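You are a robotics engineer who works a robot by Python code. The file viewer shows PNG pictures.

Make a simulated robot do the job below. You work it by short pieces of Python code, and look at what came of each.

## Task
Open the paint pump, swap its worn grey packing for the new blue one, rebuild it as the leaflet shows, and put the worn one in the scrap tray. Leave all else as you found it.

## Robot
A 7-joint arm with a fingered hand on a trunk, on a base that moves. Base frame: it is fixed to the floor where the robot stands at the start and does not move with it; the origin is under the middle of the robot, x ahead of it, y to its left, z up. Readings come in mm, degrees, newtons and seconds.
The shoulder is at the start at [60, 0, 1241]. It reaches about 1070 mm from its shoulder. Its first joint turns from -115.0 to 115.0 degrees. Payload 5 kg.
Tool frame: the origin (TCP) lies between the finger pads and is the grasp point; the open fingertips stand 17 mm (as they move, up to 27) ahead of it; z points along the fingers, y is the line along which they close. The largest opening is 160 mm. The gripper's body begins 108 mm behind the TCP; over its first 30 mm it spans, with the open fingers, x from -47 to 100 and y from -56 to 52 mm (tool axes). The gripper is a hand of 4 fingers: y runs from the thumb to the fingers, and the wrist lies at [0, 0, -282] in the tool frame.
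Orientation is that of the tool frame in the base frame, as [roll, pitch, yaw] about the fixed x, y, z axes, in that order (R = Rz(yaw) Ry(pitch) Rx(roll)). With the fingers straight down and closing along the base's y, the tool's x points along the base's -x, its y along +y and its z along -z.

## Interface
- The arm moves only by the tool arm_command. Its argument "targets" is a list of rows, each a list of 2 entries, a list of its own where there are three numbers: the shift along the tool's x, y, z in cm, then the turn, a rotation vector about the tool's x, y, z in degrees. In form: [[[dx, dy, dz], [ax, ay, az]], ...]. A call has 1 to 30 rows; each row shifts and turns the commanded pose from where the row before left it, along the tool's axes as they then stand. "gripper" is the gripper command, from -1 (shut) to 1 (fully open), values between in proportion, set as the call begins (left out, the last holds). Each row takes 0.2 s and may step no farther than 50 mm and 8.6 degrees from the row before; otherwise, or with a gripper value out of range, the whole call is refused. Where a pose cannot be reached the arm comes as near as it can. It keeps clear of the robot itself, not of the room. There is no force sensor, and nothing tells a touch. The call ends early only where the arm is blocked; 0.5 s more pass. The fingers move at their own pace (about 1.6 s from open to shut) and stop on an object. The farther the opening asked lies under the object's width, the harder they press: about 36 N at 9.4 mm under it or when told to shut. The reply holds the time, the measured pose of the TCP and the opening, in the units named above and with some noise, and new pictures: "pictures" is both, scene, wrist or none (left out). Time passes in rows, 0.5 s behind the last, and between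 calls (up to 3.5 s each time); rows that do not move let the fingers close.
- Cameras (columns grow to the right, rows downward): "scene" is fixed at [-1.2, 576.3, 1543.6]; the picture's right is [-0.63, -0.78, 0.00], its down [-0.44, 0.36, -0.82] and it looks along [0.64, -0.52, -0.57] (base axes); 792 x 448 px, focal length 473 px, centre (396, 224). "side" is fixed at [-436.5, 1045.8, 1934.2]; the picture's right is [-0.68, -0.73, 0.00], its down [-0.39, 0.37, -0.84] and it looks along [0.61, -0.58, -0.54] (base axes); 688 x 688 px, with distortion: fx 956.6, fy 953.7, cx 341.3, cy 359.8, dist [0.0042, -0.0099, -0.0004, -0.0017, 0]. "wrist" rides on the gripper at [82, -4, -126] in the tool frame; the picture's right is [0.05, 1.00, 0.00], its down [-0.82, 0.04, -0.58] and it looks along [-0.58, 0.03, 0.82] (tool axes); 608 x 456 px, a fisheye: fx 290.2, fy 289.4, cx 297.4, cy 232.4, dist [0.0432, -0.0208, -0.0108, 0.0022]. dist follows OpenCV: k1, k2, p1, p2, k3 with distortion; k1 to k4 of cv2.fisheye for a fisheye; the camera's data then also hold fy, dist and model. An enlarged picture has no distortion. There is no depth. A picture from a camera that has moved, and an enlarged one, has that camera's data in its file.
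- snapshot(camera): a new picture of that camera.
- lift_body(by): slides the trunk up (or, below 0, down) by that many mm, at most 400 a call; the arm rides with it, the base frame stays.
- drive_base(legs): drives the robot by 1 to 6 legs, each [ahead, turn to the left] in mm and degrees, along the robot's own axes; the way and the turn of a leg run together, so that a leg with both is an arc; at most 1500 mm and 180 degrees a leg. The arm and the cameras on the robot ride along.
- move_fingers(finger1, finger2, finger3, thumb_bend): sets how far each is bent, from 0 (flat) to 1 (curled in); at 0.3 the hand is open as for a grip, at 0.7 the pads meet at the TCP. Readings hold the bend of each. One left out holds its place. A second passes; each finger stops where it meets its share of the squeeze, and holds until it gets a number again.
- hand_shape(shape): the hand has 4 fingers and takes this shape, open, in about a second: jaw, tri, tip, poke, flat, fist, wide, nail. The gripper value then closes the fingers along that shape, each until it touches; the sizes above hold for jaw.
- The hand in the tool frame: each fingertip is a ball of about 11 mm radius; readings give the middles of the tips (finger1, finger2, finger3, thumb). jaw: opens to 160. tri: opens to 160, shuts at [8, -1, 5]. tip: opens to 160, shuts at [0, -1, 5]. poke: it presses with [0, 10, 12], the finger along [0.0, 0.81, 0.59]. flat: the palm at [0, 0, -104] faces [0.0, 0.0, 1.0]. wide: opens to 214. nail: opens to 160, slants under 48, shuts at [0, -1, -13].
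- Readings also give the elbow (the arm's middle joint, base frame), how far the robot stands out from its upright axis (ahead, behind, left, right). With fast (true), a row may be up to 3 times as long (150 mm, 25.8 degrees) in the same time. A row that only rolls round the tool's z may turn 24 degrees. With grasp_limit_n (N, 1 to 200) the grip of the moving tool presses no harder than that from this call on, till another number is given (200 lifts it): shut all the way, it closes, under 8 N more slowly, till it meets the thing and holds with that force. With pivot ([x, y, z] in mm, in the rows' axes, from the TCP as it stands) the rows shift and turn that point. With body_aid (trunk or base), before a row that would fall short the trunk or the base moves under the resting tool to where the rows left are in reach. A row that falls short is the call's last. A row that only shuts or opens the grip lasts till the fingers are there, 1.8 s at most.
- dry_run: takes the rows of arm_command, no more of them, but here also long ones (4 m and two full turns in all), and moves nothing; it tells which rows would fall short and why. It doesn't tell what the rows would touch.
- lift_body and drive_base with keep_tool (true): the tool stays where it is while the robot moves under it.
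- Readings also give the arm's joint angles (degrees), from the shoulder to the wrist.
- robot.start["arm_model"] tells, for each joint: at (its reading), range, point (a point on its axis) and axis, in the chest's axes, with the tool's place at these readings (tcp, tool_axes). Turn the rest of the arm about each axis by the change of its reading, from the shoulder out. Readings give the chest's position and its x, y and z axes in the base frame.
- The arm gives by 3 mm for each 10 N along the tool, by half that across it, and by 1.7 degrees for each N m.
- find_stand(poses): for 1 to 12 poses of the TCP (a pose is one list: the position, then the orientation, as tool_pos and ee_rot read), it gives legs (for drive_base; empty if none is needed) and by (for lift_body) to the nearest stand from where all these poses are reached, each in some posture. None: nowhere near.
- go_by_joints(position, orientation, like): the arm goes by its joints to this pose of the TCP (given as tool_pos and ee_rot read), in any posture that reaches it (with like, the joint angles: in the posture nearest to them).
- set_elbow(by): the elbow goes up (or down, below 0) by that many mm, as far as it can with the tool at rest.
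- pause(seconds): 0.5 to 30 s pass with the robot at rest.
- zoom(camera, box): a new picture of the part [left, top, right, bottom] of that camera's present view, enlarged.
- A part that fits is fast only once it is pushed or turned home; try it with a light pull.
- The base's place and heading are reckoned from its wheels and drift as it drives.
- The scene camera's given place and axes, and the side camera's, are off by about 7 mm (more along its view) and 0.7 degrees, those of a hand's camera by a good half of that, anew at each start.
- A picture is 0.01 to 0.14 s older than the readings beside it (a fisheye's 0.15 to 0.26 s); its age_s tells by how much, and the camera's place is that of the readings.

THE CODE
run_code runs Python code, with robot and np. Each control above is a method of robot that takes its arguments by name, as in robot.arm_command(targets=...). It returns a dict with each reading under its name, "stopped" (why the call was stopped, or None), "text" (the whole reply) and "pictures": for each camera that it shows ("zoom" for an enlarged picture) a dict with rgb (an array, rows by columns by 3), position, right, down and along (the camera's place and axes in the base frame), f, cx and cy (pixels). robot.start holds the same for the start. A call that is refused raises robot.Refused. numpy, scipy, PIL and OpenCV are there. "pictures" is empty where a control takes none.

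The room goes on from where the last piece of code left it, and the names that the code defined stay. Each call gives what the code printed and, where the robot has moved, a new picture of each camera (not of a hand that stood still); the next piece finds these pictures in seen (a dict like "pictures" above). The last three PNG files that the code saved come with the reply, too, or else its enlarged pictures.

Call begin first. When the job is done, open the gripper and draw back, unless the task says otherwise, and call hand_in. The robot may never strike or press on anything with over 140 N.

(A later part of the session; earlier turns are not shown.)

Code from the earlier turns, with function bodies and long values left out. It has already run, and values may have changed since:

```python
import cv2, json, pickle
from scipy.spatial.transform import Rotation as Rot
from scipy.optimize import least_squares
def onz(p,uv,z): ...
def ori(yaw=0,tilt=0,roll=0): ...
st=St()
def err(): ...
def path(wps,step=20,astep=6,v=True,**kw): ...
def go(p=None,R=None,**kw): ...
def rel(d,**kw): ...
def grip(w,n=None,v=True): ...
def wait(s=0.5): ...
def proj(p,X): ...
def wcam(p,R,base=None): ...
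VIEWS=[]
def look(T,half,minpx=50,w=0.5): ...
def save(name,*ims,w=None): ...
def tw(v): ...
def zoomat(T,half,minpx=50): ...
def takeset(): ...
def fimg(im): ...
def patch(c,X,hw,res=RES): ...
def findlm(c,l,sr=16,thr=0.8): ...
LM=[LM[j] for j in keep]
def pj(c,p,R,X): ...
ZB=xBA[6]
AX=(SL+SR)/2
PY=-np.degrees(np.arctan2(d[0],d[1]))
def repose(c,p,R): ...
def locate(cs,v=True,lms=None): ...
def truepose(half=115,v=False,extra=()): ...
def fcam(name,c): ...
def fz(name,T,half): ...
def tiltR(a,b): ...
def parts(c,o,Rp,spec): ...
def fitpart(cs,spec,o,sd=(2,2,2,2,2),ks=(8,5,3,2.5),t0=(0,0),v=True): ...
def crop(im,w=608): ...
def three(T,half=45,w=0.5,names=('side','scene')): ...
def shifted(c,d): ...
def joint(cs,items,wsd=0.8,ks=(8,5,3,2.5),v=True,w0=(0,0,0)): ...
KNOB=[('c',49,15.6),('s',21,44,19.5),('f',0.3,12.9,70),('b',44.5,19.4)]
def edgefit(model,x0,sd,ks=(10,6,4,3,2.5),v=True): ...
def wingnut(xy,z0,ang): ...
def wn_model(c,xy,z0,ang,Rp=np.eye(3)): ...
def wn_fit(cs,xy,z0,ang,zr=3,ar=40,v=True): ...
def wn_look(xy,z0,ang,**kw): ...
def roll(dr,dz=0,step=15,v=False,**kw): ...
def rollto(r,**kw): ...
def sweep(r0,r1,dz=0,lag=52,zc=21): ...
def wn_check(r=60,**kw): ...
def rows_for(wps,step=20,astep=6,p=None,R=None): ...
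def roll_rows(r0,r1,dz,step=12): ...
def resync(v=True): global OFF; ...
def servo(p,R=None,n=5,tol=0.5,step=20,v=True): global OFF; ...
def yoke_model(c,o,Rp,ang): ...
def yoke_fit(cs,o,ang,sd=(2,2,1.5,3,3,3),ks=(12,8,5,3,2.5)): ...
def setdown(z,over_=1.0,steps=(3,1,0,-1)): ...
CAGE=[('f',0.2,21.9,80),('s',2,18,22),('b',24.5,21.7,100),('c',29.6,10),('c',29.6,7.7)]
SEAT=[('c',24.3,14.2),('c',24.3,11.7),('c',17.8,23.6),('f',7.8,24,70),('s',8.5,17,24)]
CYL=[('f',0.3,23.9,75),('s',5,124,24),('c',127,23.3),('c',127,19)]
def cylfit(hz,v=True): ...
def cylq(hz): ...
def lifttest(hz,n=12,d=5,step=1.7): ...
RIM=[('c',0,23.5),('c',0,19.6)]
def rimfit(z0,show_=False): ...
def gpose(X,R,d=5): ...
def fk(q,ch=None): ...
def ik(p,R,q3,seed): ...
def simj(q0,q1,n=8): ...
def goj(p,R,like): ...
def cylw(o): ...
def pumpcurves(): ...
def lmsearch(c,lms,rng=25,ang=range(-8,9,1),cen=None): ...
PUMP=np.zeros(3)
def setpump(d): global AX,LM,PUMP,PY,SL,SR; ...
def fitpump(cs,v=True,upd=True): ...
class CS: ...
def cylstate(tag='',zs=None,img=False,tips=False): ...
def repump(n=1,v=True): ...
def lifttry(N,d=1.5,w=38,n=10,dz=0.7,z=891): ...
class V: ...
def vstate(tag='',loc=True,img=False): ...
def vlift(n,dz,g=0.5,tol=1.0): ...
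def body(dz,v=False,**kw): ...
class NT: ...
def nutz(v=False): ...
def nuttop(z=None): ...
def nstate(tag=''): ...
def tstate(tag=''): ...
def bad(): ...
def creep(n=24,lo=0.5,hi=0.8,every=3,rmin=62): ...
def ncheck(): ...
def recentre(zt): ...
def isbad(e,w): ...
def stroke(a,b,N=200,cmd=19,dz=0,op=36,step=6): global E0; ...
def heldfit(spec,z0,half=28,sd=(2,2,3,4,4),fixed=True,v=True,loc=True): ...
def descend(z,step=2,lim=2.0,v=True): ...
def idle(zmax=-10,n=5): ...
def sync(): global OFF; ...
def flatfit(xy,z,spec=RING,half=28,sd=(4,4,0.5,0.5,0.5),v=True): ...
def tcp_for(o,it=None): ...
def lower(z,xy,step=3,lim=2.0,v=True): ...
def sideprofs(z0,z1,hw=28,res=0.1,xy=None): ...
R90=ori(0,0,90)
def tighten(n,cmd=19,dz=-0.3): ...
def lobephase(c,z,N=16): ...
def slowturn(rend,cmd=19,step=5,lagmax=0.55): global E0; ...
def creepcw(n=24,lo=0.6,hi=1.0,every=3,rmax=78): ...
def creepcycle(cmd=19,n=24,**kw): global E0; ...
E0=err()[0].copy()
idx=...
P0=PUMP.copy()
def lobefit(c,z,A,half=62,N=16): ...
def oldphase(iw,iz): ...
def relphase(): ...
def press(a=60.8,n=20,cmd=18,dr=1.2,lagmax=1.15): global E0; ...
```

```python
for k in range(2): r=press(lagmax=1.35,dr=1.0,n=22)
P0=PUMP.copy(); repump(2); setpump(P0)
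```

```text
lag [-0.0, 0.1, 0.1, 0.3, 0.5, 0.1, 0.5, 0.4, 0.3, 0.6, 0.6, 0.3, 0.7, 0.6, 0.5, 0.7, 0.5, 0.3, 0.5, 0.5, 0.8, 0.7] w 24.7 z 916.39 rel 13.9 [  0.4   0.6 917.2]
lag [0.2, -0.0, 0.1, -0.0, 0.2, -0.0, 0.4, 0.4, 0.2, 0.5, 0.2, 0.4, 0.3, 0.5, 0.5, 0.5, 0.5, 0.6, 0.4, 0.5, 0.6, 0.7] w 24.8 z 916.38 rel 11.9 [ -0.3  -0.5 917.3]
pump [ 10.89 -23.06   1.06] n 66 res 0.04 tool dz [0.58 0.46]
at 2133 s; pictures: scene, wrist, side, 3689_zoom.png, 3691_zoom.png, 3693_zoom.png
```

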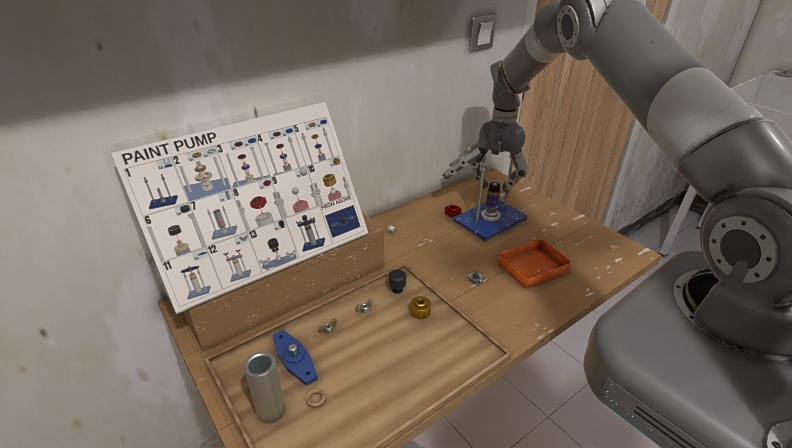

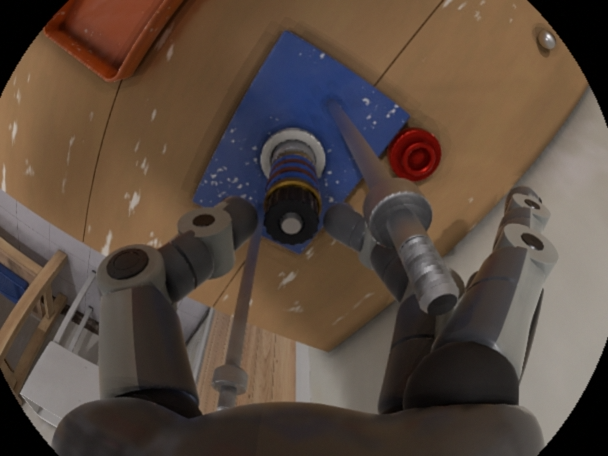

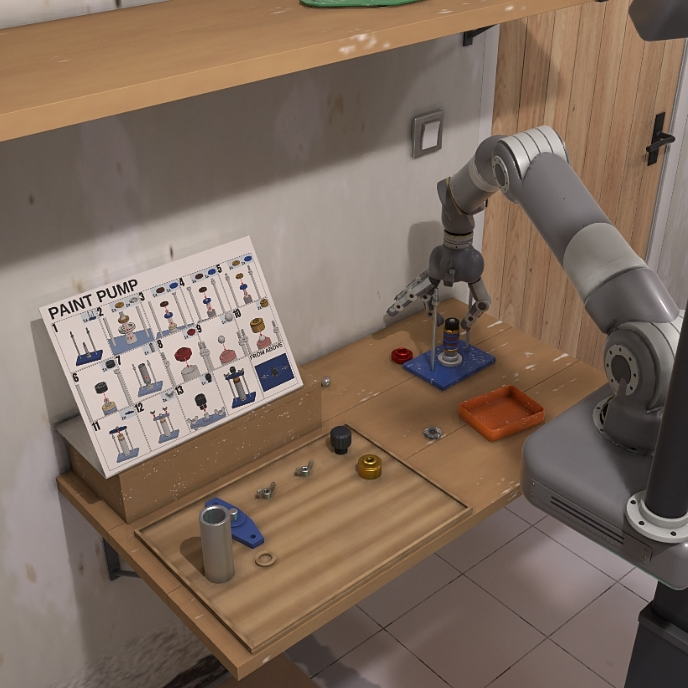

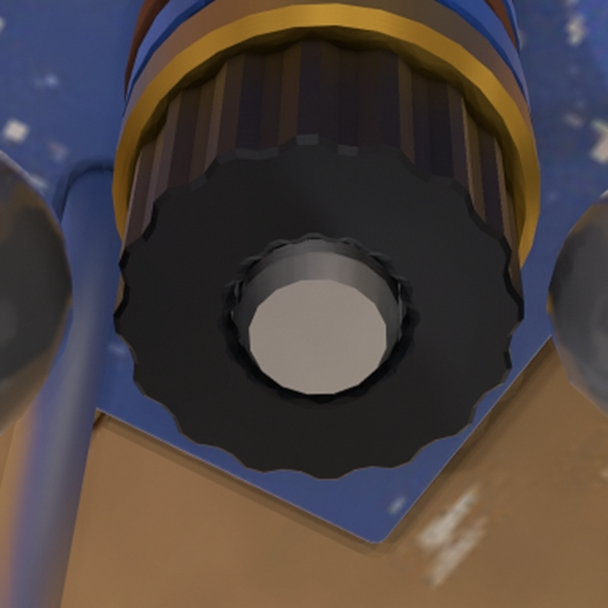

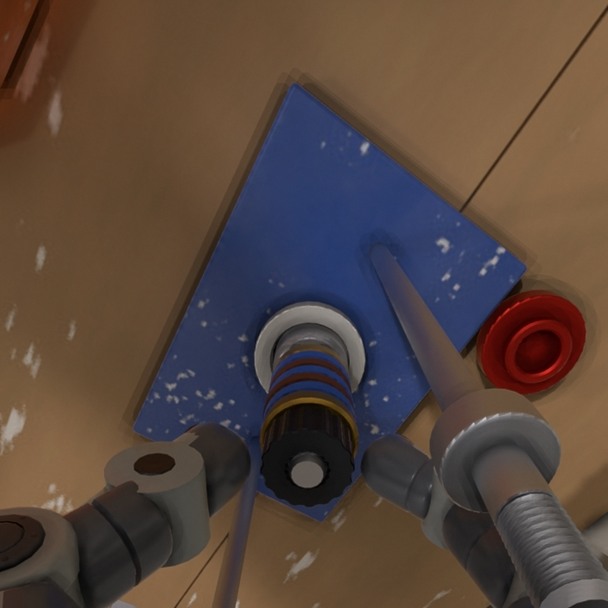

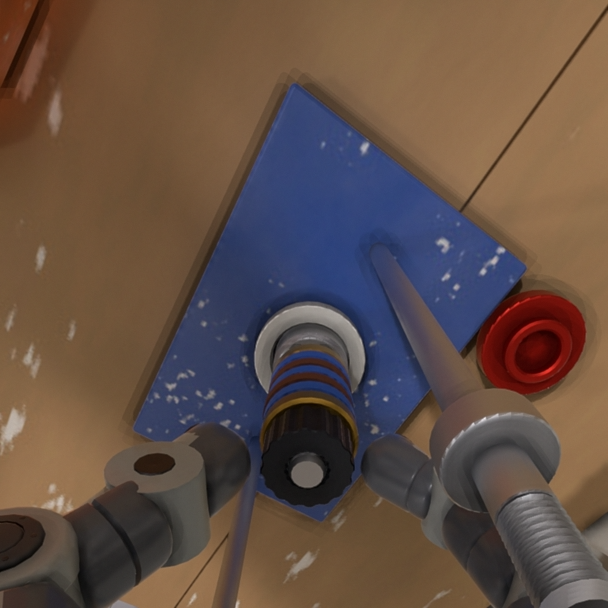

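```python
rs_=[11.9]
for k in range(4):
    r=press(lagmax=1.35,dr=1.2,n=22); rs_.append(r)
    if abs((rs_[-1]-rs_[-2]+11)%22.5-11)<0.5: break
P0=PUMP.copy(); repump(2); setpump(P0)
save('b',*sideprofs(885,930))
```

```text
lag [0.2, 0.3, -0.2, 0.3, 0.2, 0.2, 0.4, 0.5, 0.4, 0.3, 0.6, 0.6, 0.2, 0.7, 0.3, 0.7, 0.7, 0.7, 0.9, 0.7, 1.0, 0.9] w 26.4 z 916.36 rel 9.1 [ -0.1  -0.1 916.4]
lag [0.3, 0.2, 0.2, 0.6, 0.7, 0.3, 0.3, 0.2, 0.6, 0.7, 0.7, 0.5, 0.5, -0.1, 0.6, 0.5, 0.5, 0.5, 0.7, 0.8, 0.5, 0.7] w 25.8 z 916.35 rel 6.9 [ -0.3  -0.4 917.4]
lag [0.4, 0.6, 0.5, 0.7, 0.3, 0.6, 0.6, 0.9, 0.1, 0.1, 0.6, 0.2, 0.3, 0.3, 0.5, 0.6, 0.7, 0.6, 0.7, 0.5, 0.5, 0.6] w 26.6 z 916.36 rel 4.6 [ -0.3   0.  917.4]
lag [0.4, 0.7, 0.3, 0.7, 0.5, 0.8, 0.6, 1.0, 0.7, 0.4, 0.7, 0.6, 0.3, 0.3, 0.2, 0.1, 0.3, 0.5, 0.3, 0.3, 0.4, 0.3] w 24.0 z 916.34 rel 1.7 [ -0.5  -0.4 917.7]
pump [ 10.34 -22.65   1.12] n 66 res 0.04 tool dz [0.35 0.38]
at 2200 s; pictures: scene, wrist, side, b.png
```

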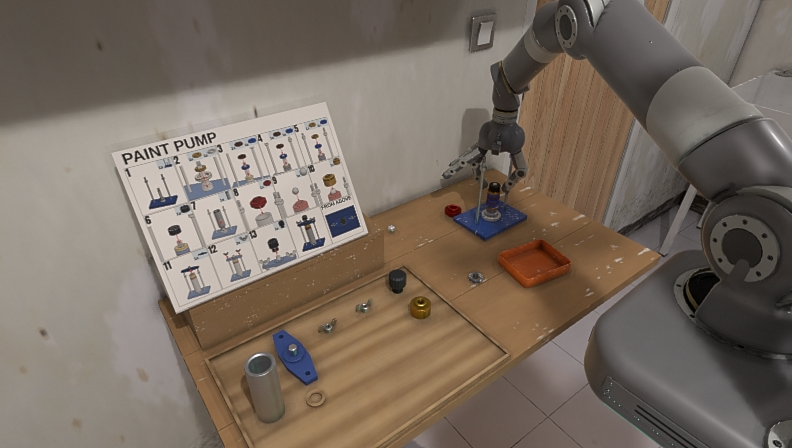

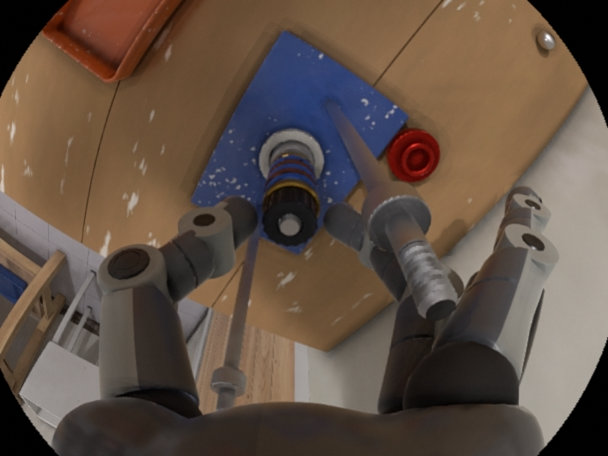

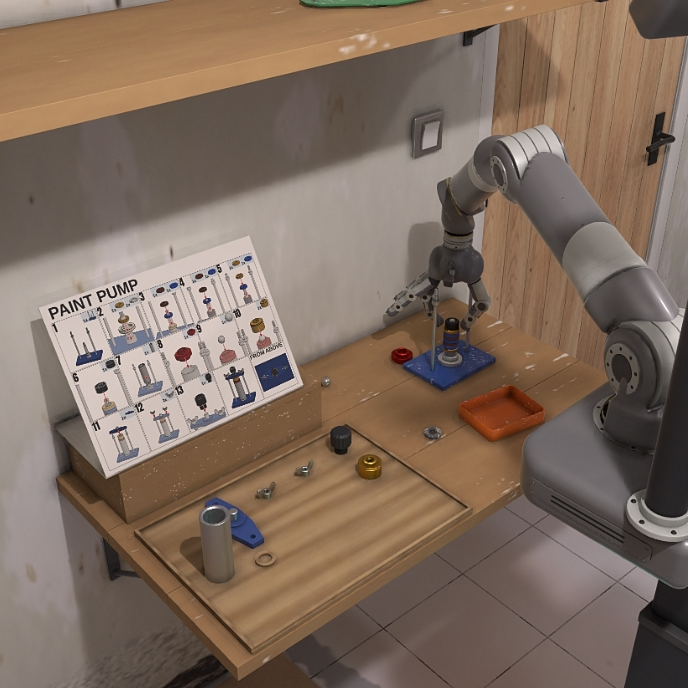

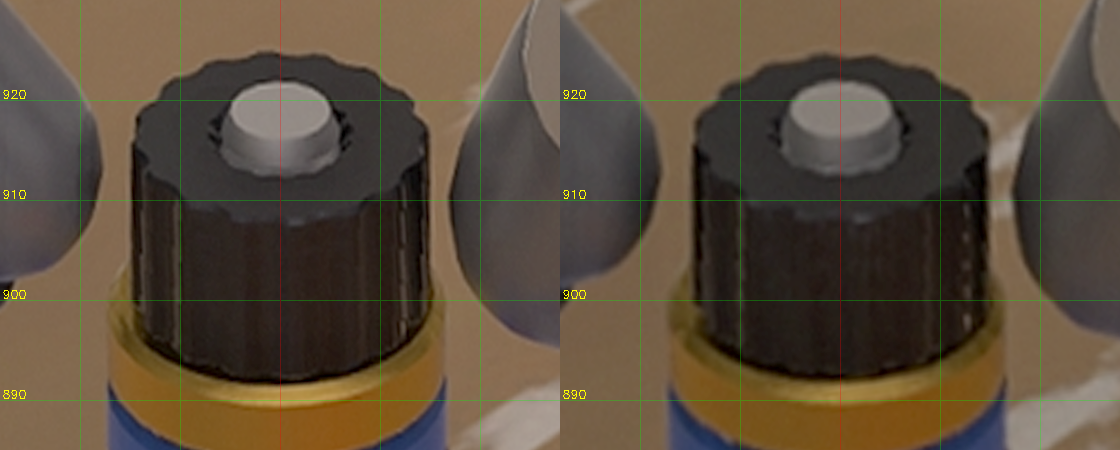

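```python
def rodfit(c,A,z=918.9):
    A=np.array(A,float); r0=5.0
    for it in range(5):
        az=np.arctan2(*(c['position'][:2]-A)[::-1])+np.pi
        th=az+np.radians(np.arange(-180,180,2.)); wd=2.0 if it<2 else 0.5; rs=np.arange(r0-wd,r0+(wd if it>=2 else 1.0),0.02)
        X=np.stack([A[0]+rs[None]*np.cos(th)[:,None],A[1]+rs[None]*np.sin(th)[:,None],np.full((len(th),len(rs)),z)],-1)
        uv=proj(c,X.reshape(-1,3)).reshape(len(th),len(rs),2).astype(np.float32)
        im=cv2.remap(np.ascontiguousarray(c['rgb']),uv[...,0],uv[...,1],cv2.INTER_LINEAR).astype(float)
        g=-np.diff(cv2.GaussianBlur(im,(0,0),2.5),axis=1).sum(2); r=rs[g.argmax(1)]
        M=np.c_[np.cos(th),np.sin(th),np.ones_like(th)]
        s=least_squares(lambda x:(M@x-r)/0.05,[0,0,5.],loss='cauchy').x; A=A+s[:2]; r0=s[2]
    return A,r0
def relz(iz):
    c=VIEWS[iz]; A0=onz(c,(c['rgb'].shape[1]/2,c['rgb'].shape[0]/2),916.3)[:2]
    A,ph,am=lobefit(c,916.3,A0); B,r=rodfit(c,A)
    d=c['position'][:2]-A; D=np.linalg.norm(d); d/=D; tan=D/(c['position'][2]-917)
    return -(A-B)@d/tan+916.3, np.cross(d,A-B), r, ph, am
idx=[i for i,c in enumerate(VIEWS) if c['f']>1900 and abs(c['tp'][0]-680)<40 and abs(c['tp'][1]+305)<45 and 905<c['tp'][2]<925]
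for iz in [430,438,440,442,444,454,459,476]+idx[-50:]:
    c=VIEWS[iz]; az=np.degrees(np.arctan2(*(c['tR'][:2,1])[::-1]))
    if abs(az-28)<3: print(iz,np.round(relz(iz),2))
```

```text
430 [916.1    0.01   4.95  13.44   0.39]
438 [916.11   0.02   4.95  14.     0.39]
440 [916.14   0.03   4.96  14.07   0.4 ]
442 [916.08   0.03   4.95  14.09   0.39]
444 [916.09   0.02   4.95  14.13   0.38]
454 [916.13   0.03   4.95  15.09   0.39]
459 [916.09   0.05   4.94  15.9    0.39]
476 [916.15   0.03   4.95  13.8    0.39]
587 [916.04  -0.46   5.17  17.11   0.4 ]
589 [916.15   0.33   5.21   8.5    0.39]
591 [915.94  -0.06   5.07   2.62   0.39]
593 [915.95   0.53   5.06  14.23   0.4 ]
595 [916.46   0.03   5.35   6.21   0.39]
597 [916.59  -0.34   5.48   1.57   0.4 ]
599 [916.39   0.46   5.33  11.73   0.41]
601 [917.86   0.18   6.36   4.14   0.39]
603 [916.58  -0.31   5.39   0.34   0.39]
739 [917.55  -0.25   5.99  11.77   0.4 ]
741 [918.36  -0.14   5.72  19.05   0.41]
743 [917.63  -0.26   5.55   0.65   0.39]
745 [916.8    0.33   5.23  12.66   0.4 ]
747 [916.6   -0.5    5.31  20.26   0.4 ]
749 [916.08  -0.14   5.19   1.67   0.4 ]
751 [915.54   0.47   5.03  13.     0.4 ]
753 [916.14  -0.44   5.28  20.33   0.4 ]
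755 [916.32  -0.22   5.22   2.73   0.39]
757 [916.99   0.59   5.    13.91   0.4 ]
759 [915.87  -0.34   5.06  21.     0.4 ]
761 [915.26  -0.12   4.95   3.46   0.4 ]
763 [920.47   0.08   4.95  15.06   0.41]
765 [915.78  -0.18   5.1   22.04   0.4 ]
767 [916.22   0.2    5.32   6.04   0.4 ]
769 [919.47   0.08   4.95  16.21   0.4 ]
771 [919.16   0.09   4.96   0.13   0.4 ]
773 [918.76   0.05   4.95   7.49   0.41]
775 [918.45   0.09   4.95  17.32   0.39]
777 [918.06   0.05   4.95   1.09   0.4 ]
779 [917.7    0.09   4.94   9.83   0.4 ]
781 [917.39   0.07   4.95  19.06   0.39]
783 [917.     0.04   4.94   2.25   0.4 ]
785 [916.68   0.03   4.94  12.3    0.4 ]
787 [916.71   0.04   4.94  12.32   0.4 ]
789 [916.33   0.03   4.94  21.8    0.39]
791 [916.14   0.03   4.95  13.8    0.39]
803 [916.1    0.01   4.96   4.46   0.39]
818 [916.07   0.04   4.95   0.97   0.39]
830 [916.01   0.06   4.95  20.84   0.38]
832 [915.99   0.02   4.94  19.7    0.39]
836 [915.99   0.02   4.94  19.67   0.39]
840 [915.96   0.01   4.95  13.36   0.39]
843 [915.96   0.01   4.95   1.97   0.38]
846 [915.96   0.02   4.96  15.4    0.39]
849 [915.92   0.03   4.94  12.66   0.39]
852 [915.97  -0.03   4.96  10.57   0.39]
857 [915.87   0.02   4.94   7.77   0.4 ]
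860 [915.92  -0.03   4.95   5.57   0.39]
863 [915.87   0.01   4.95   3.34   0.39]
867 [915.85   0.03   4.95   0.43   0.39]
at 2200 s; pictures: none, as the robot has not moved
```

```python
print(CYL,RIM,SEAT,CAGE,KNOB)
go(st.p+[0,0,45],step=10); rollto(90); go([*AX,1045],step=15)
grip(66,5)
CY=np.array([521.3,426.4])
path([([560,-250,1045],None),([500,0,1030],R90),([500,300,1010],R90),([*CY,975],R90)],step=25); st.roll=90
y,it,ims=flatfit(CY,934.7,spec=RIM,half=34); save('a',*ims)
```

```text
[('f', 0.3, 23.9, 75), ('s', 5, 124, 24), ('c', 127, 23.3), ('c', 127, 19)] [('c', 0, 23.5), ('c', 0, 19.6)] [('c', 24.3, 14.2), ('c', 24.3, 11.7), ('c', 17.8, 23.6), ('f', 7.8, 24, 70), ('s', 8.5, 17, 24)] [('f', 0.2, 21.9, 80), ('s', 2, 18, 22), ('b', 24.5, 21.7, 100), ('c', 29.6, 10), ('c', 29.6, 7.7)] [('c', 49, 15.6), ('s', 21, 44, 19.5), ('f', 0.3, 12.9, 70), ('b', 44.5, 19.4)]
 pos [ 683.1 -320.1  962.4] e [ 0.26 -0.94  1.45] a [ 0.05 -0.09  0.2 ] w 35.0 q [19, 58, -15, 65, -4, 68, -82] elb [386, -124, 1418] 
 pos [ 682.6 -319.4 1045.9] e [-0.34 -0.44  0.95] a [-0.11 -0.4   0.1 ] w 35.0 q [16, 53, -22, 64, -3, 78, -58] elb [372, -105, 1452] 
grip 66 -> 64.7 [[-0.4, 43.0, 6.4], [-0.6, -44.8, 4.3]] [-0.34 -0.54  0.65]
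 pos [521.6 426.9 975.9] e [0.28 0.5  0.95] a [-0.1 -0.  -0. ] w 65.0 q [-53, 47, -16, 85, -1, 58, 17] elb [253, 244, 1481] 
part [519.4 425.4 934.3  -0.1  -0. ] in tool [-0.9  0.3 41.1] wrist off [-2.4 -0.2 -0.6] w 65.0
at 2213 s; pictures: scene, wrist, side, a.png
```

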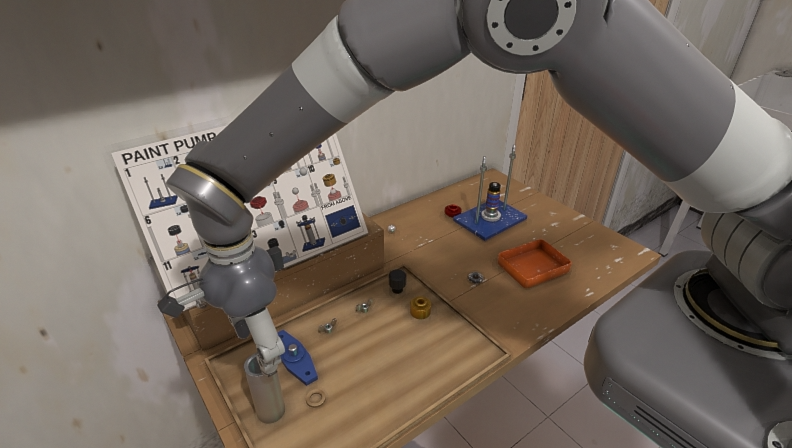

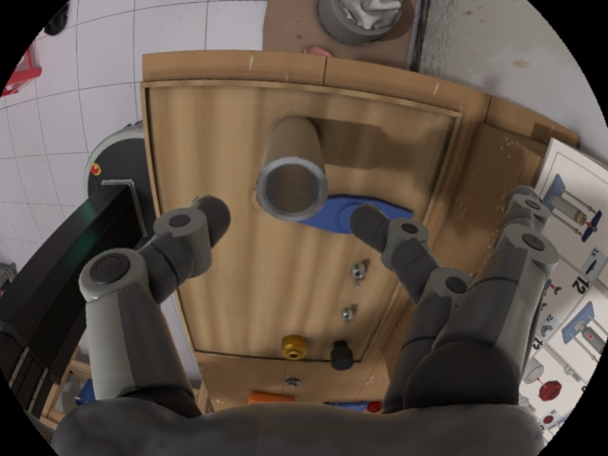

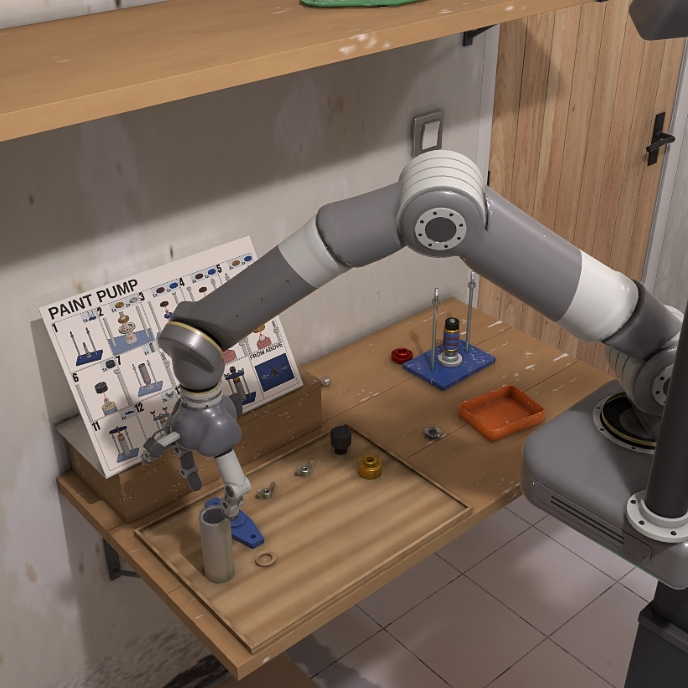

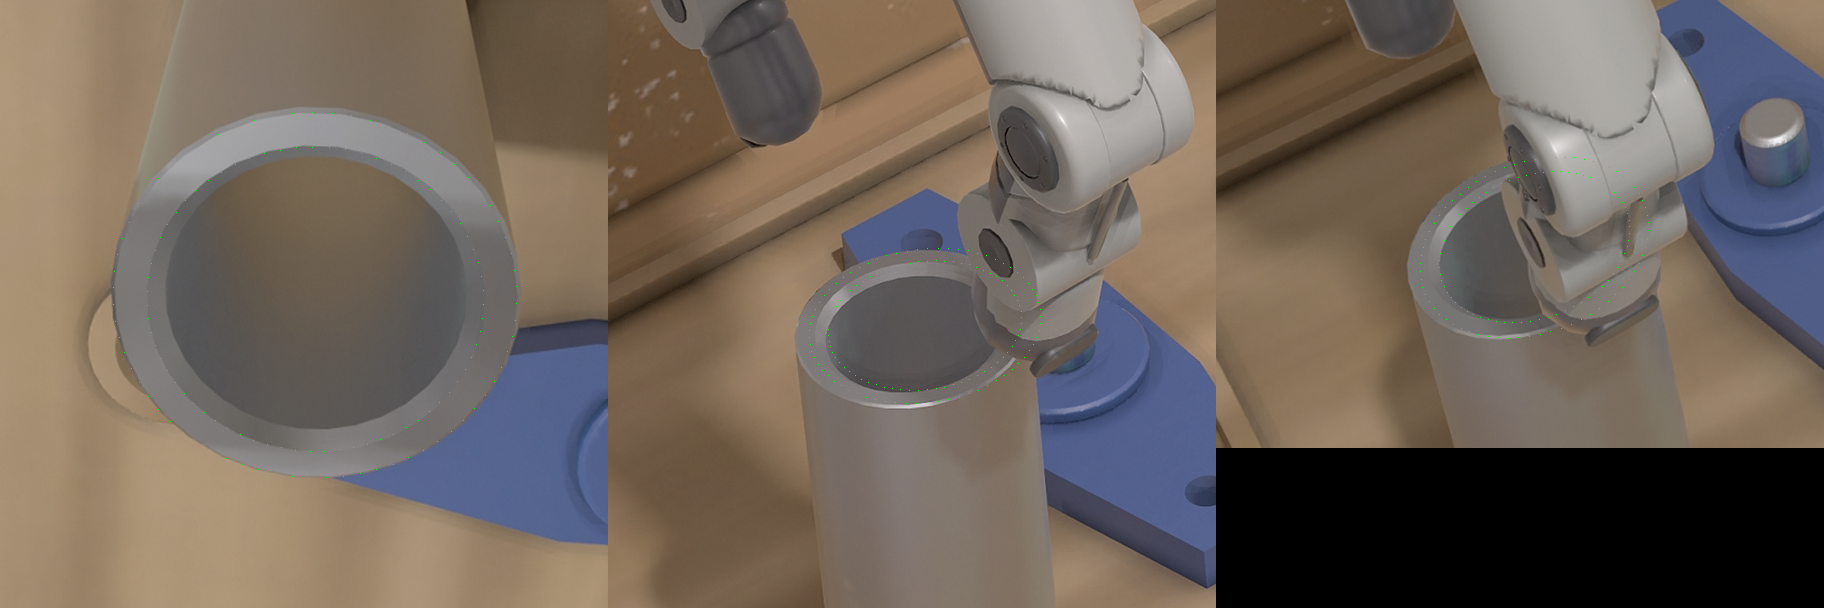

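```python
rel(st.R@[-0.9,1.0,0]+[0,0,-72.3],step=10)
for i in range(2):
    y,sc,im=rimfit(-32); print(y,sc)
    d=np.array([y[0],y[1]+0.9,y[2]+32])
    if np.abs(d).max()>0.5: rel(st.R@(d*0.8),v=False)
y,sc,im=rimfit(-32); print(y,sc)
grip(50,5); grip(25,5); wait(0.5); print(st.r['width'],err()); grip(25,8); wait(0.5); print(st.r['width'],err())
y,sc,im=rimfit(-32); print(y,sc)
rel([0,0,12],step=3); y,sc,im=rimfit(y[2]); print(y,sc,st.r['width']); V.z0=y[2]; save('a',im)
```

```text
pos [522.7 424.3 903.8] e [ 0.38 -1.2   1.15] a [-0.  0. -0.] w 65.0 q [-52, 54, -14, 84, 3, 51, 18] elb [275, 257, 1442] 
[  1.49  -2.04 -31.45] 107
[  0.44  -0.98 -32.03] 113
[  0.49  -1.02 -32.03] 105
grip 50 -> 50.6 [[-0.4, 36.1, 6.3], [-0.1, -37.4, 4.1]] [-0.32 -0.1  -0.85]
grip 25 -> 40.2 [[-0.2, 31.0, 6.6], [0.0, -34.0, 4.3]] [-0.52  0.1  -0.65]
40.4 (array([-0.42,  0.2 , -0.65]), array([-0.,  0., -0.]))
grip 25 -> 39.3 [[-0.2, 31.0, 6.6], [-0.5, -33.8, 5.2]] [-0.52  0.2  -0.65]
39.3 (array([-0.52,  0.2 , -0.65]), array([-0.,  0., -0.]))
[  0.47   0.39 -31.89] 100
 pos [522.8 426.8 915.7] e [1.38 0.1  1.45] a [ 0.  -0.2  0.2] w 39.2 q [-52, 53, -14, 84, 2, 52, 18] elb [274, 256, 1450] 
[  0.52   0.4  -31.68] 100 39.2
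at 2223 s; pictures: scene, wrist, side, a.png
```

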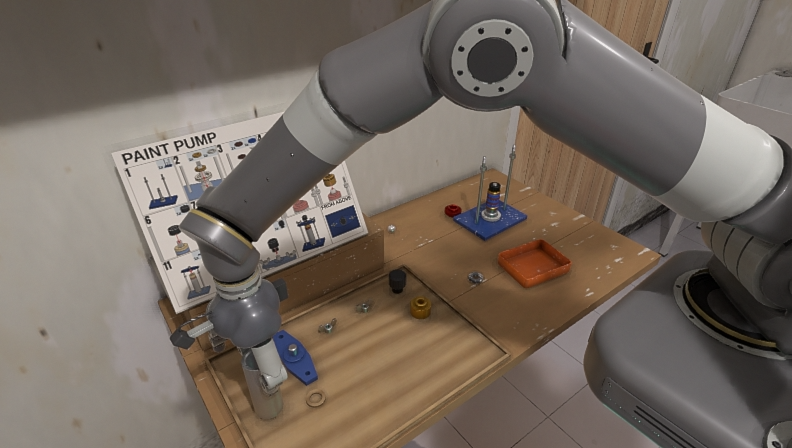

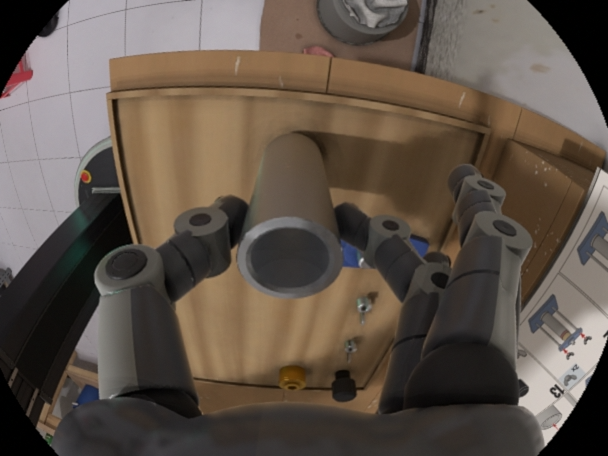

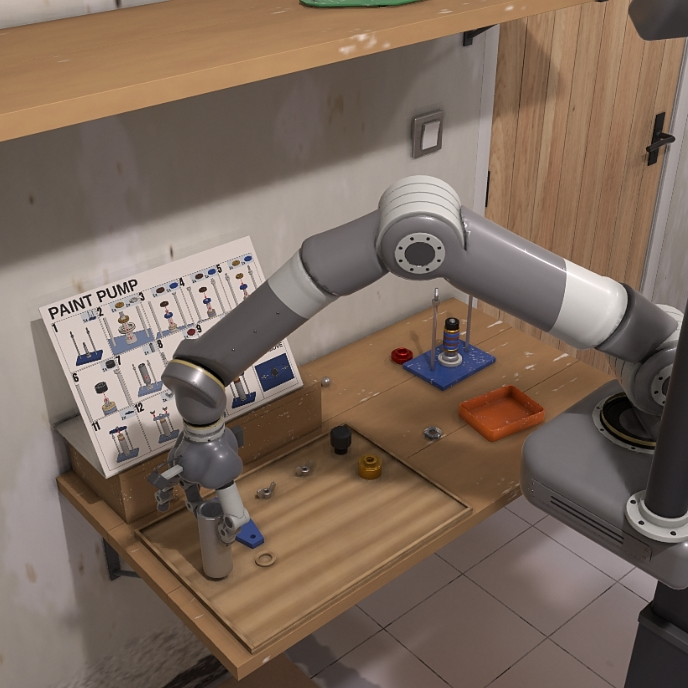

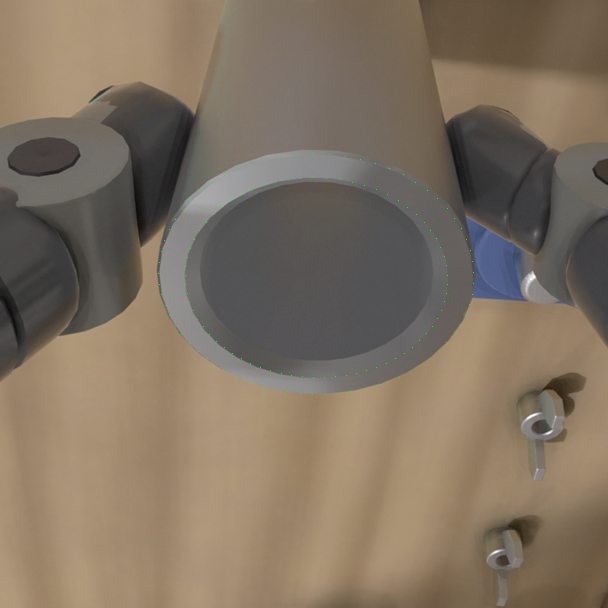

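```python
go([510,420,960],step=8); y,sc,im=rimfit(V.z0); print(y,sc,st.r['width'])
RV=ori(PY,0,90)
path([([490,300,1000],None),([490,0,1020],None),([540,-250,1030],RV),([590,AX[1]+2,1030],RV)],step=15); st.roll=90
wait(1.0)
def cylfit(z0=None,loc=True,v=True):
    yr,sc,im=rimfit(V.z0); V.z0=yr[2]
    if loc: q,Q,cs=truepose(extra=[(tw((0,0,V.z0+55)),80)]); c=cs[1]
    else: c=look(tw((0,0,V.z0+55)),80); q,Q=c['tp'],c['tR']
    top=q+Q@yr; o=top-[0,0,127]
    cs=[c,fz('side',top-[0,0,63],80),fz('scene',top-[0,0,63],80)]
    w0,ys,ims=joint(cs,[(CYL,o,(3,3,1,2,2))],wsd=0.3 if loc else 1.0,ks=(20,12,8,5,3),v=False); y=ys[0]
    a=tiltR(*y[3:])[:,2]
    if v: print('bottom',np.round(y[:3]-[*AX,0],1),'top',np.round(y[:3]+127*a-[*AX,0],1),'rimfit top',np.round(top-[*AX,0],1),'axis lean deg',np.round(np.degrees(a[:2]),2),'hand',np.round(q-[*AX,0],1),'rim in tool',np.round(yr,1),'w',st.r['width'])
    return y,a,ims
y,a,ims=cylfit(loc=False); save('a',*ims)
```

```text
pos [511.5 419.9 960.3] e [ 1.48 -0.1   0.35] a [-0.   0.1 -0. ] w 39.2 q [-53, 47, -15, 88, 0, 55, 18] elb [254, 243, 1483] 
[  0.71   0.39 -31.75] 103 39.2
 pos [ 590.1 -317.  1029.7] e [ 0.12 -0.   -0.25] a [-0. -0. -0.] w 39.2 q [16, 42, -22, 87, 0, 64, -59] elb [329, -94, 1512] 
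bottom [-91.6   0.4 934.4] top [ -93.     3.6 1061.3] rimfit top [ -92.2    2.8 1061.1] axis lean deg [-0.62  1.48] hand [ -92.7    2.2 1029.4] rim in tool [  0.7   0.5 -31.7] w 39.2
at 2239 s; pictures: scene, wrist, side, a.png
```

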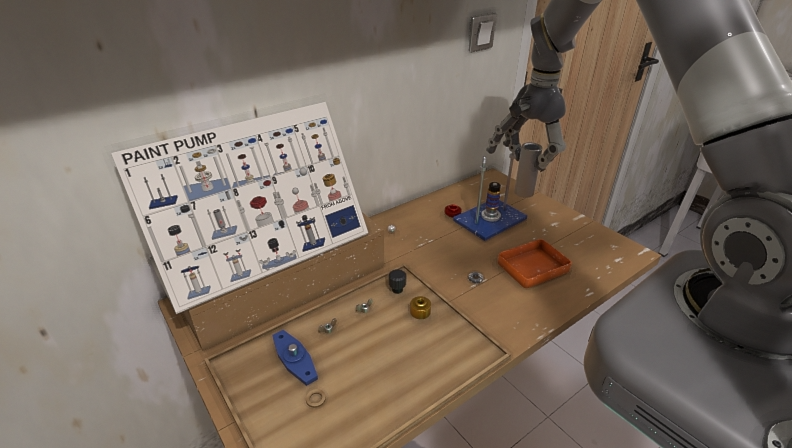

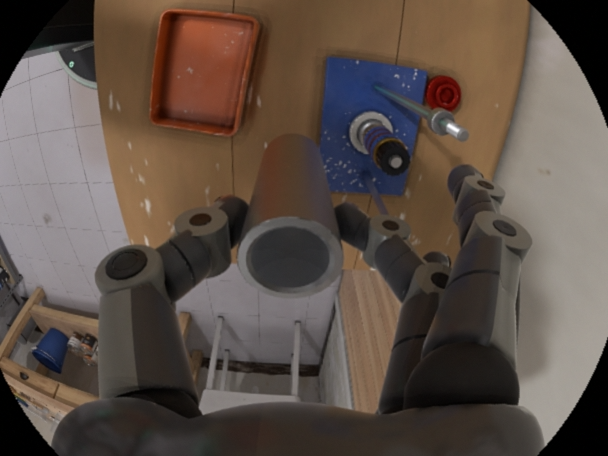

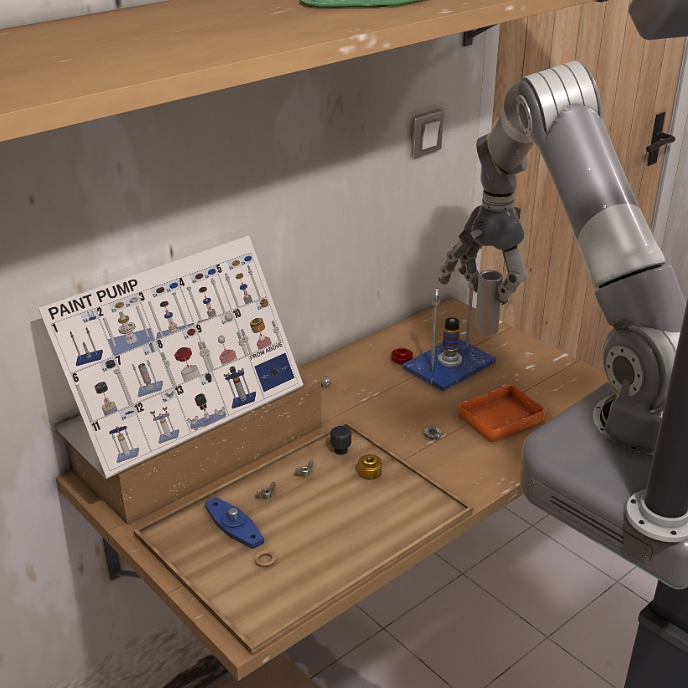

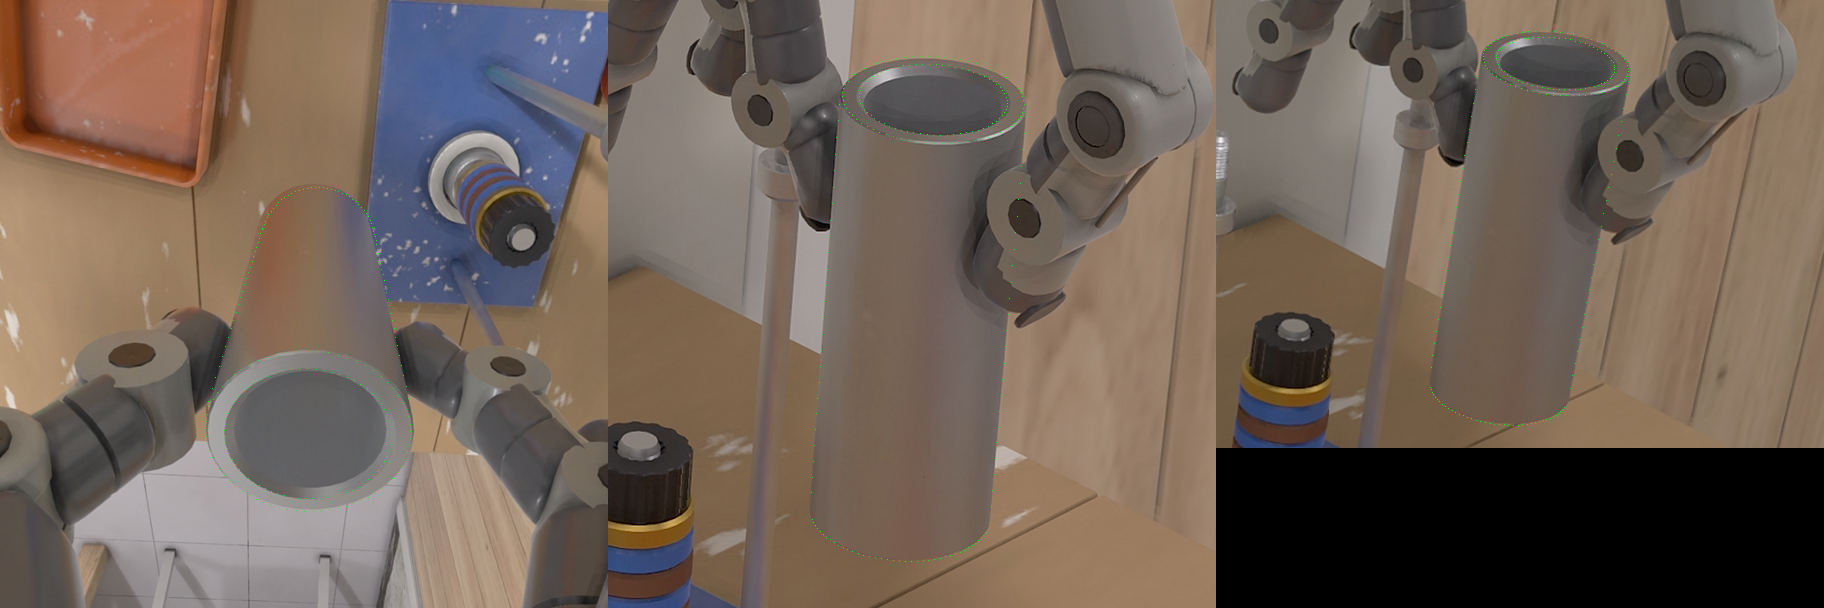

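```python
go([AX[0]-1,AX[1]+1.5,1028],step=8); wait(0.6)
y,a,ims=cylfit()
def cyltrim(y,a,zb=None,g=0.8,lean=True):
    "turn about the bottom to make it plumb and bring the bottom on the axis"
    Rc=Rot.from_rotvec(np.cross(a,[0,0,1])*(g if lean else 0)).as_matrix()
    b=st.p+st.R@[0,0,V.z0+127]
    d=np.r_[(AX-y[:2])*g,0 if zb is None else zb-y[2]]
    go(b+d+Rc@(st.p-b),Rc@st.R,step=3,v=False); wait(0.5)
for i in range(3):
    cyltrim(y,a,zb=925); y,a,ims=cylfit()
    if np.abs(y[:2]-AX).max()<0.4 and np.abs(np.degrees(a[:2])).max()<0.35: break
save('a',*ims); save('b',*sideprofs(880,960,hw=35))
```

```text
pos [ 681.5 -315.9 1027.8] e [-0.5   1.58 -0.15] a [-0. -0. -0.] w 39.2 q [15, 54, -22, 65, -2, 76, -57] elb [379, -102, 1447] 
bottom [ -0.6   2.2 931.9] top [  -0.9    3.7 1058.9] rimfit top [  -0.     3.8 1059.1] axis lean deg [-0.1   0.68] hand [  -0.5    3.2 1027.5] rim in tool [  0.6   0.5 -31.6] w 39.2
bottom [  0.2  -2.  926.6] top [   0.4   -0.6 1053.6] rimfit top [   1.    -0.8 1053.7] axis lean deg [0.09 0.64] hand [   0.4   -1.3 1022.2] rim in tool [  0.6   0.5 -31.5] w 39.2
bottom [  1.2  -2.  925.2] top [  -0.3   -0.2 1052.2] rimfit top [   0.5   -0.  1051.9] axis lean deg [-0.65  0.83] hand [  -0.1   -0.  1020.7] rim in tool [  0.5   0.6 -31.2] w 39.2
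bottom [ -1.4   0.9 924.3] top [   0.3   -0.4 1051.2] rimfit top [   1.    -0.1 1051.2] axis lean deg [ 0.77 -0.6 ] hand [   0.1   -0.2 1019.9] rim in tool [  1.    0.5 -31.3] w 39.2
at 2250 s; pictures: scene, wrist, side, a.png, b.png
```

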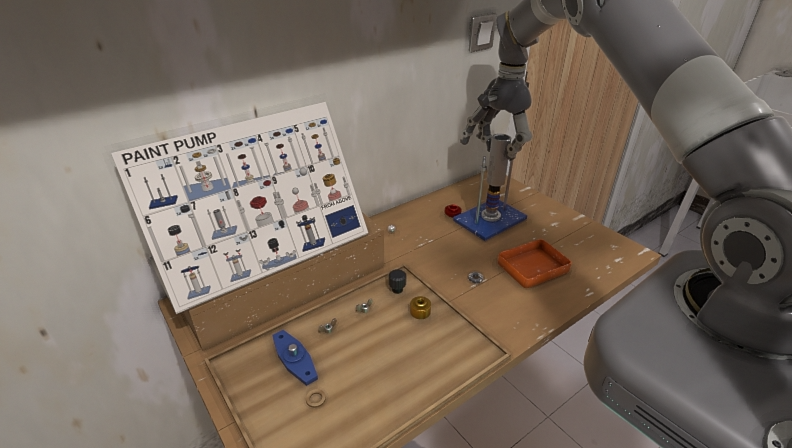

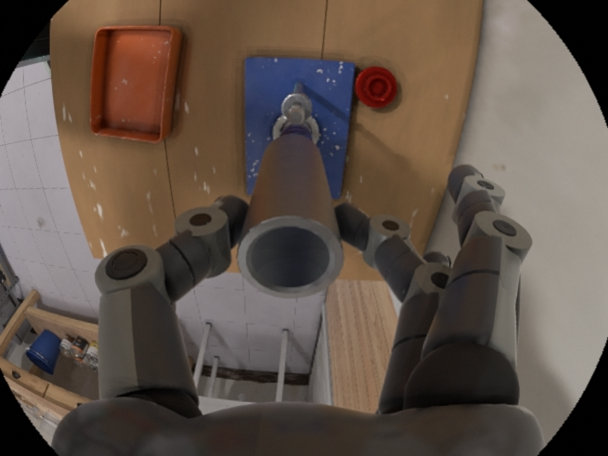

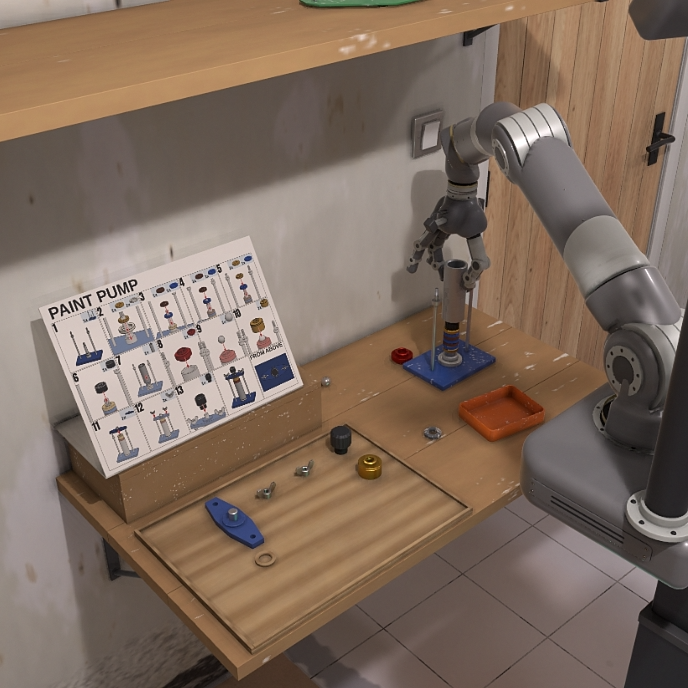

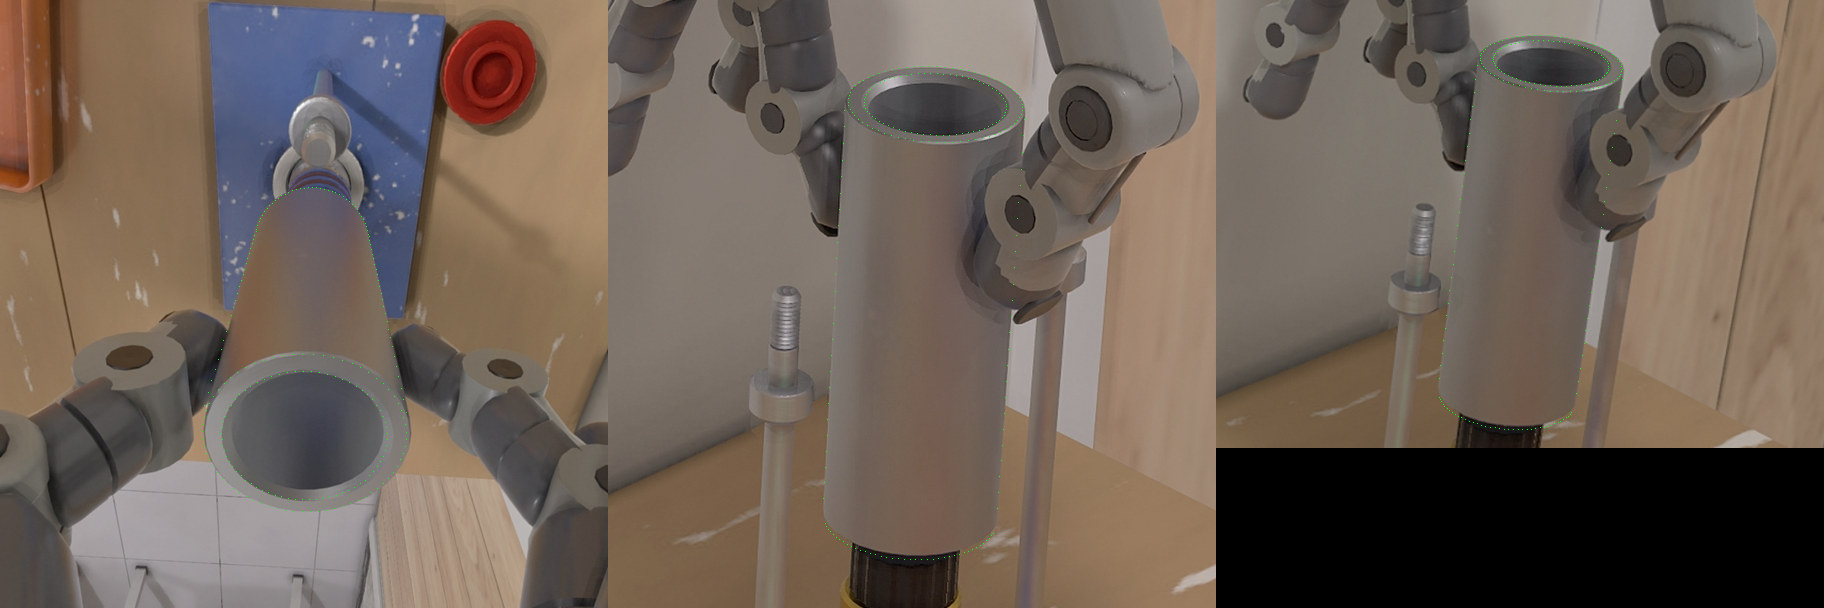

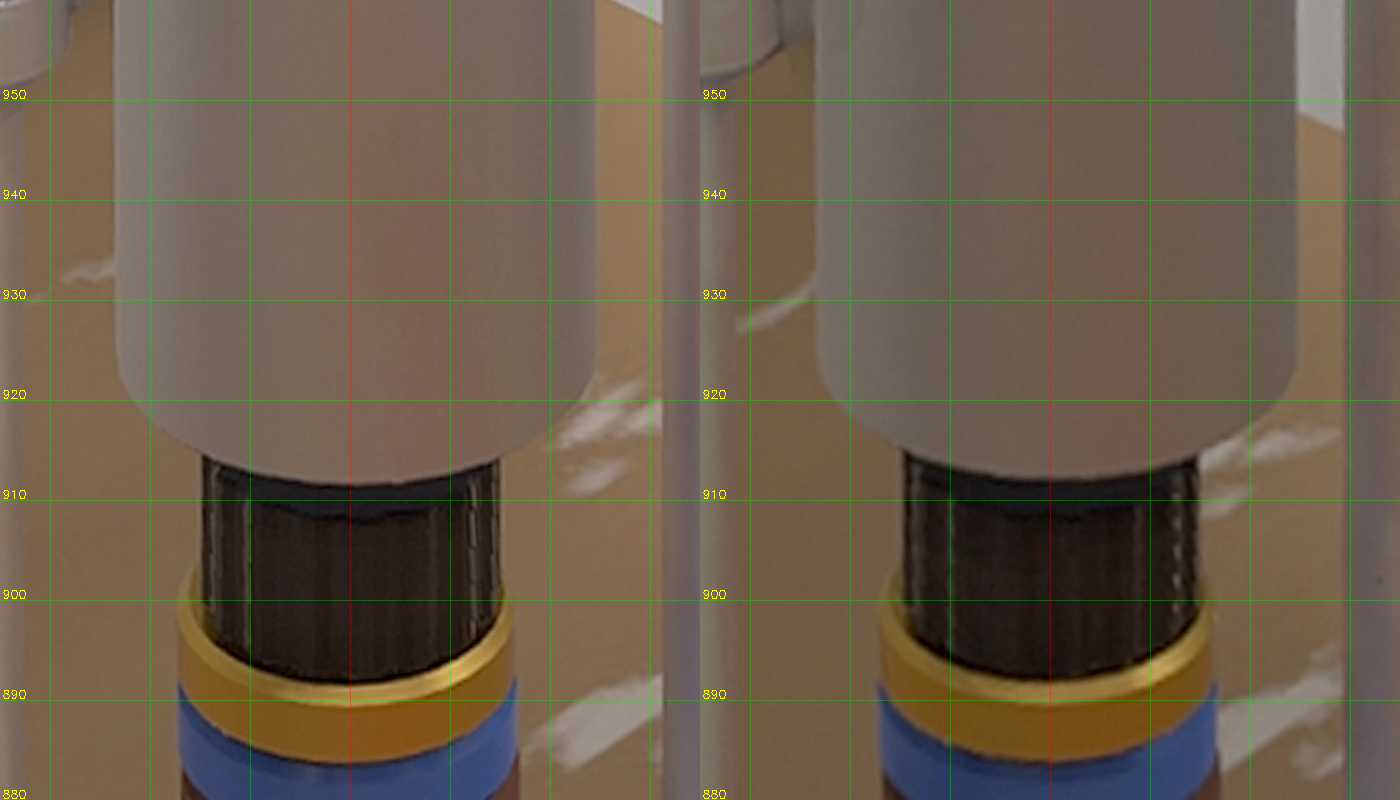

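```python
def cdown(dz,n):
    for i in range(n):
        z0=V.z0; body(-dz); vstate('')
        if abs(V.z0-z0)>2.5 or st.r['width']<36: print('slip'); return False
    return True
vstate('start')
ok=cdown(8,5)
save('b',*sideprofs(850,930,hw=35))
```

```text
start cmdz 1019.3 hand-cmd [ 0.7 -0.3  0.6] lift 100.9 topxy [ 1.  -0.1] rim in tool [  1.    0.5 -31.3] w 39.2 tips [31.0, 6.6, -33.8, 5.2] sc 72
 cmdz 1011.3 hand-cmd [0.6 0.3 1.1] lift 93.4 topxy [0.8 0.6] rim in tool [  1.    0.4 -31.4] w 39.2 tips [31.0, 6.6, -33.8, 5.2] sc 72
 cmdz 1003.3 hand-cmd [ 1.  -0.1  0.7] lift 85.1 topxy [1.2 0.2] rim in tool [  1.    0.4 -31.4] w 39.2 tips [31.0, 6.6, -33.8, 5.2] sc 78
 cmdz 995.3 hand-cmd [0.4 0.5 1. ] lift 77.4 topxy [0.5 0.9] rim in tool [  1.1   0.4 -31.4] w 39.2 tips [31.0, 6.6, -33.8, 5.2] sc 84
 cmdz 987.3 hand-cmd [0.8 0.2 0.7] lift 68.8 topxy [0.8 0.4] rim in tool [  0.9   0.2 -31.1] w 39.0 tips [31.0, 6.6, -33.8, 5.2] sc 91
 cmdz 979.3 hand-cmd [1.  0.3 0.7] lift 61.1 topxy [1.  1.1] rim in tool [  1.5   0.2 -31.4] w 39.0 tips [31.0, 6.6, -33.8, 5.2] sc 94
at 2260 s; pictures: scene, wrist, side, b.png
```

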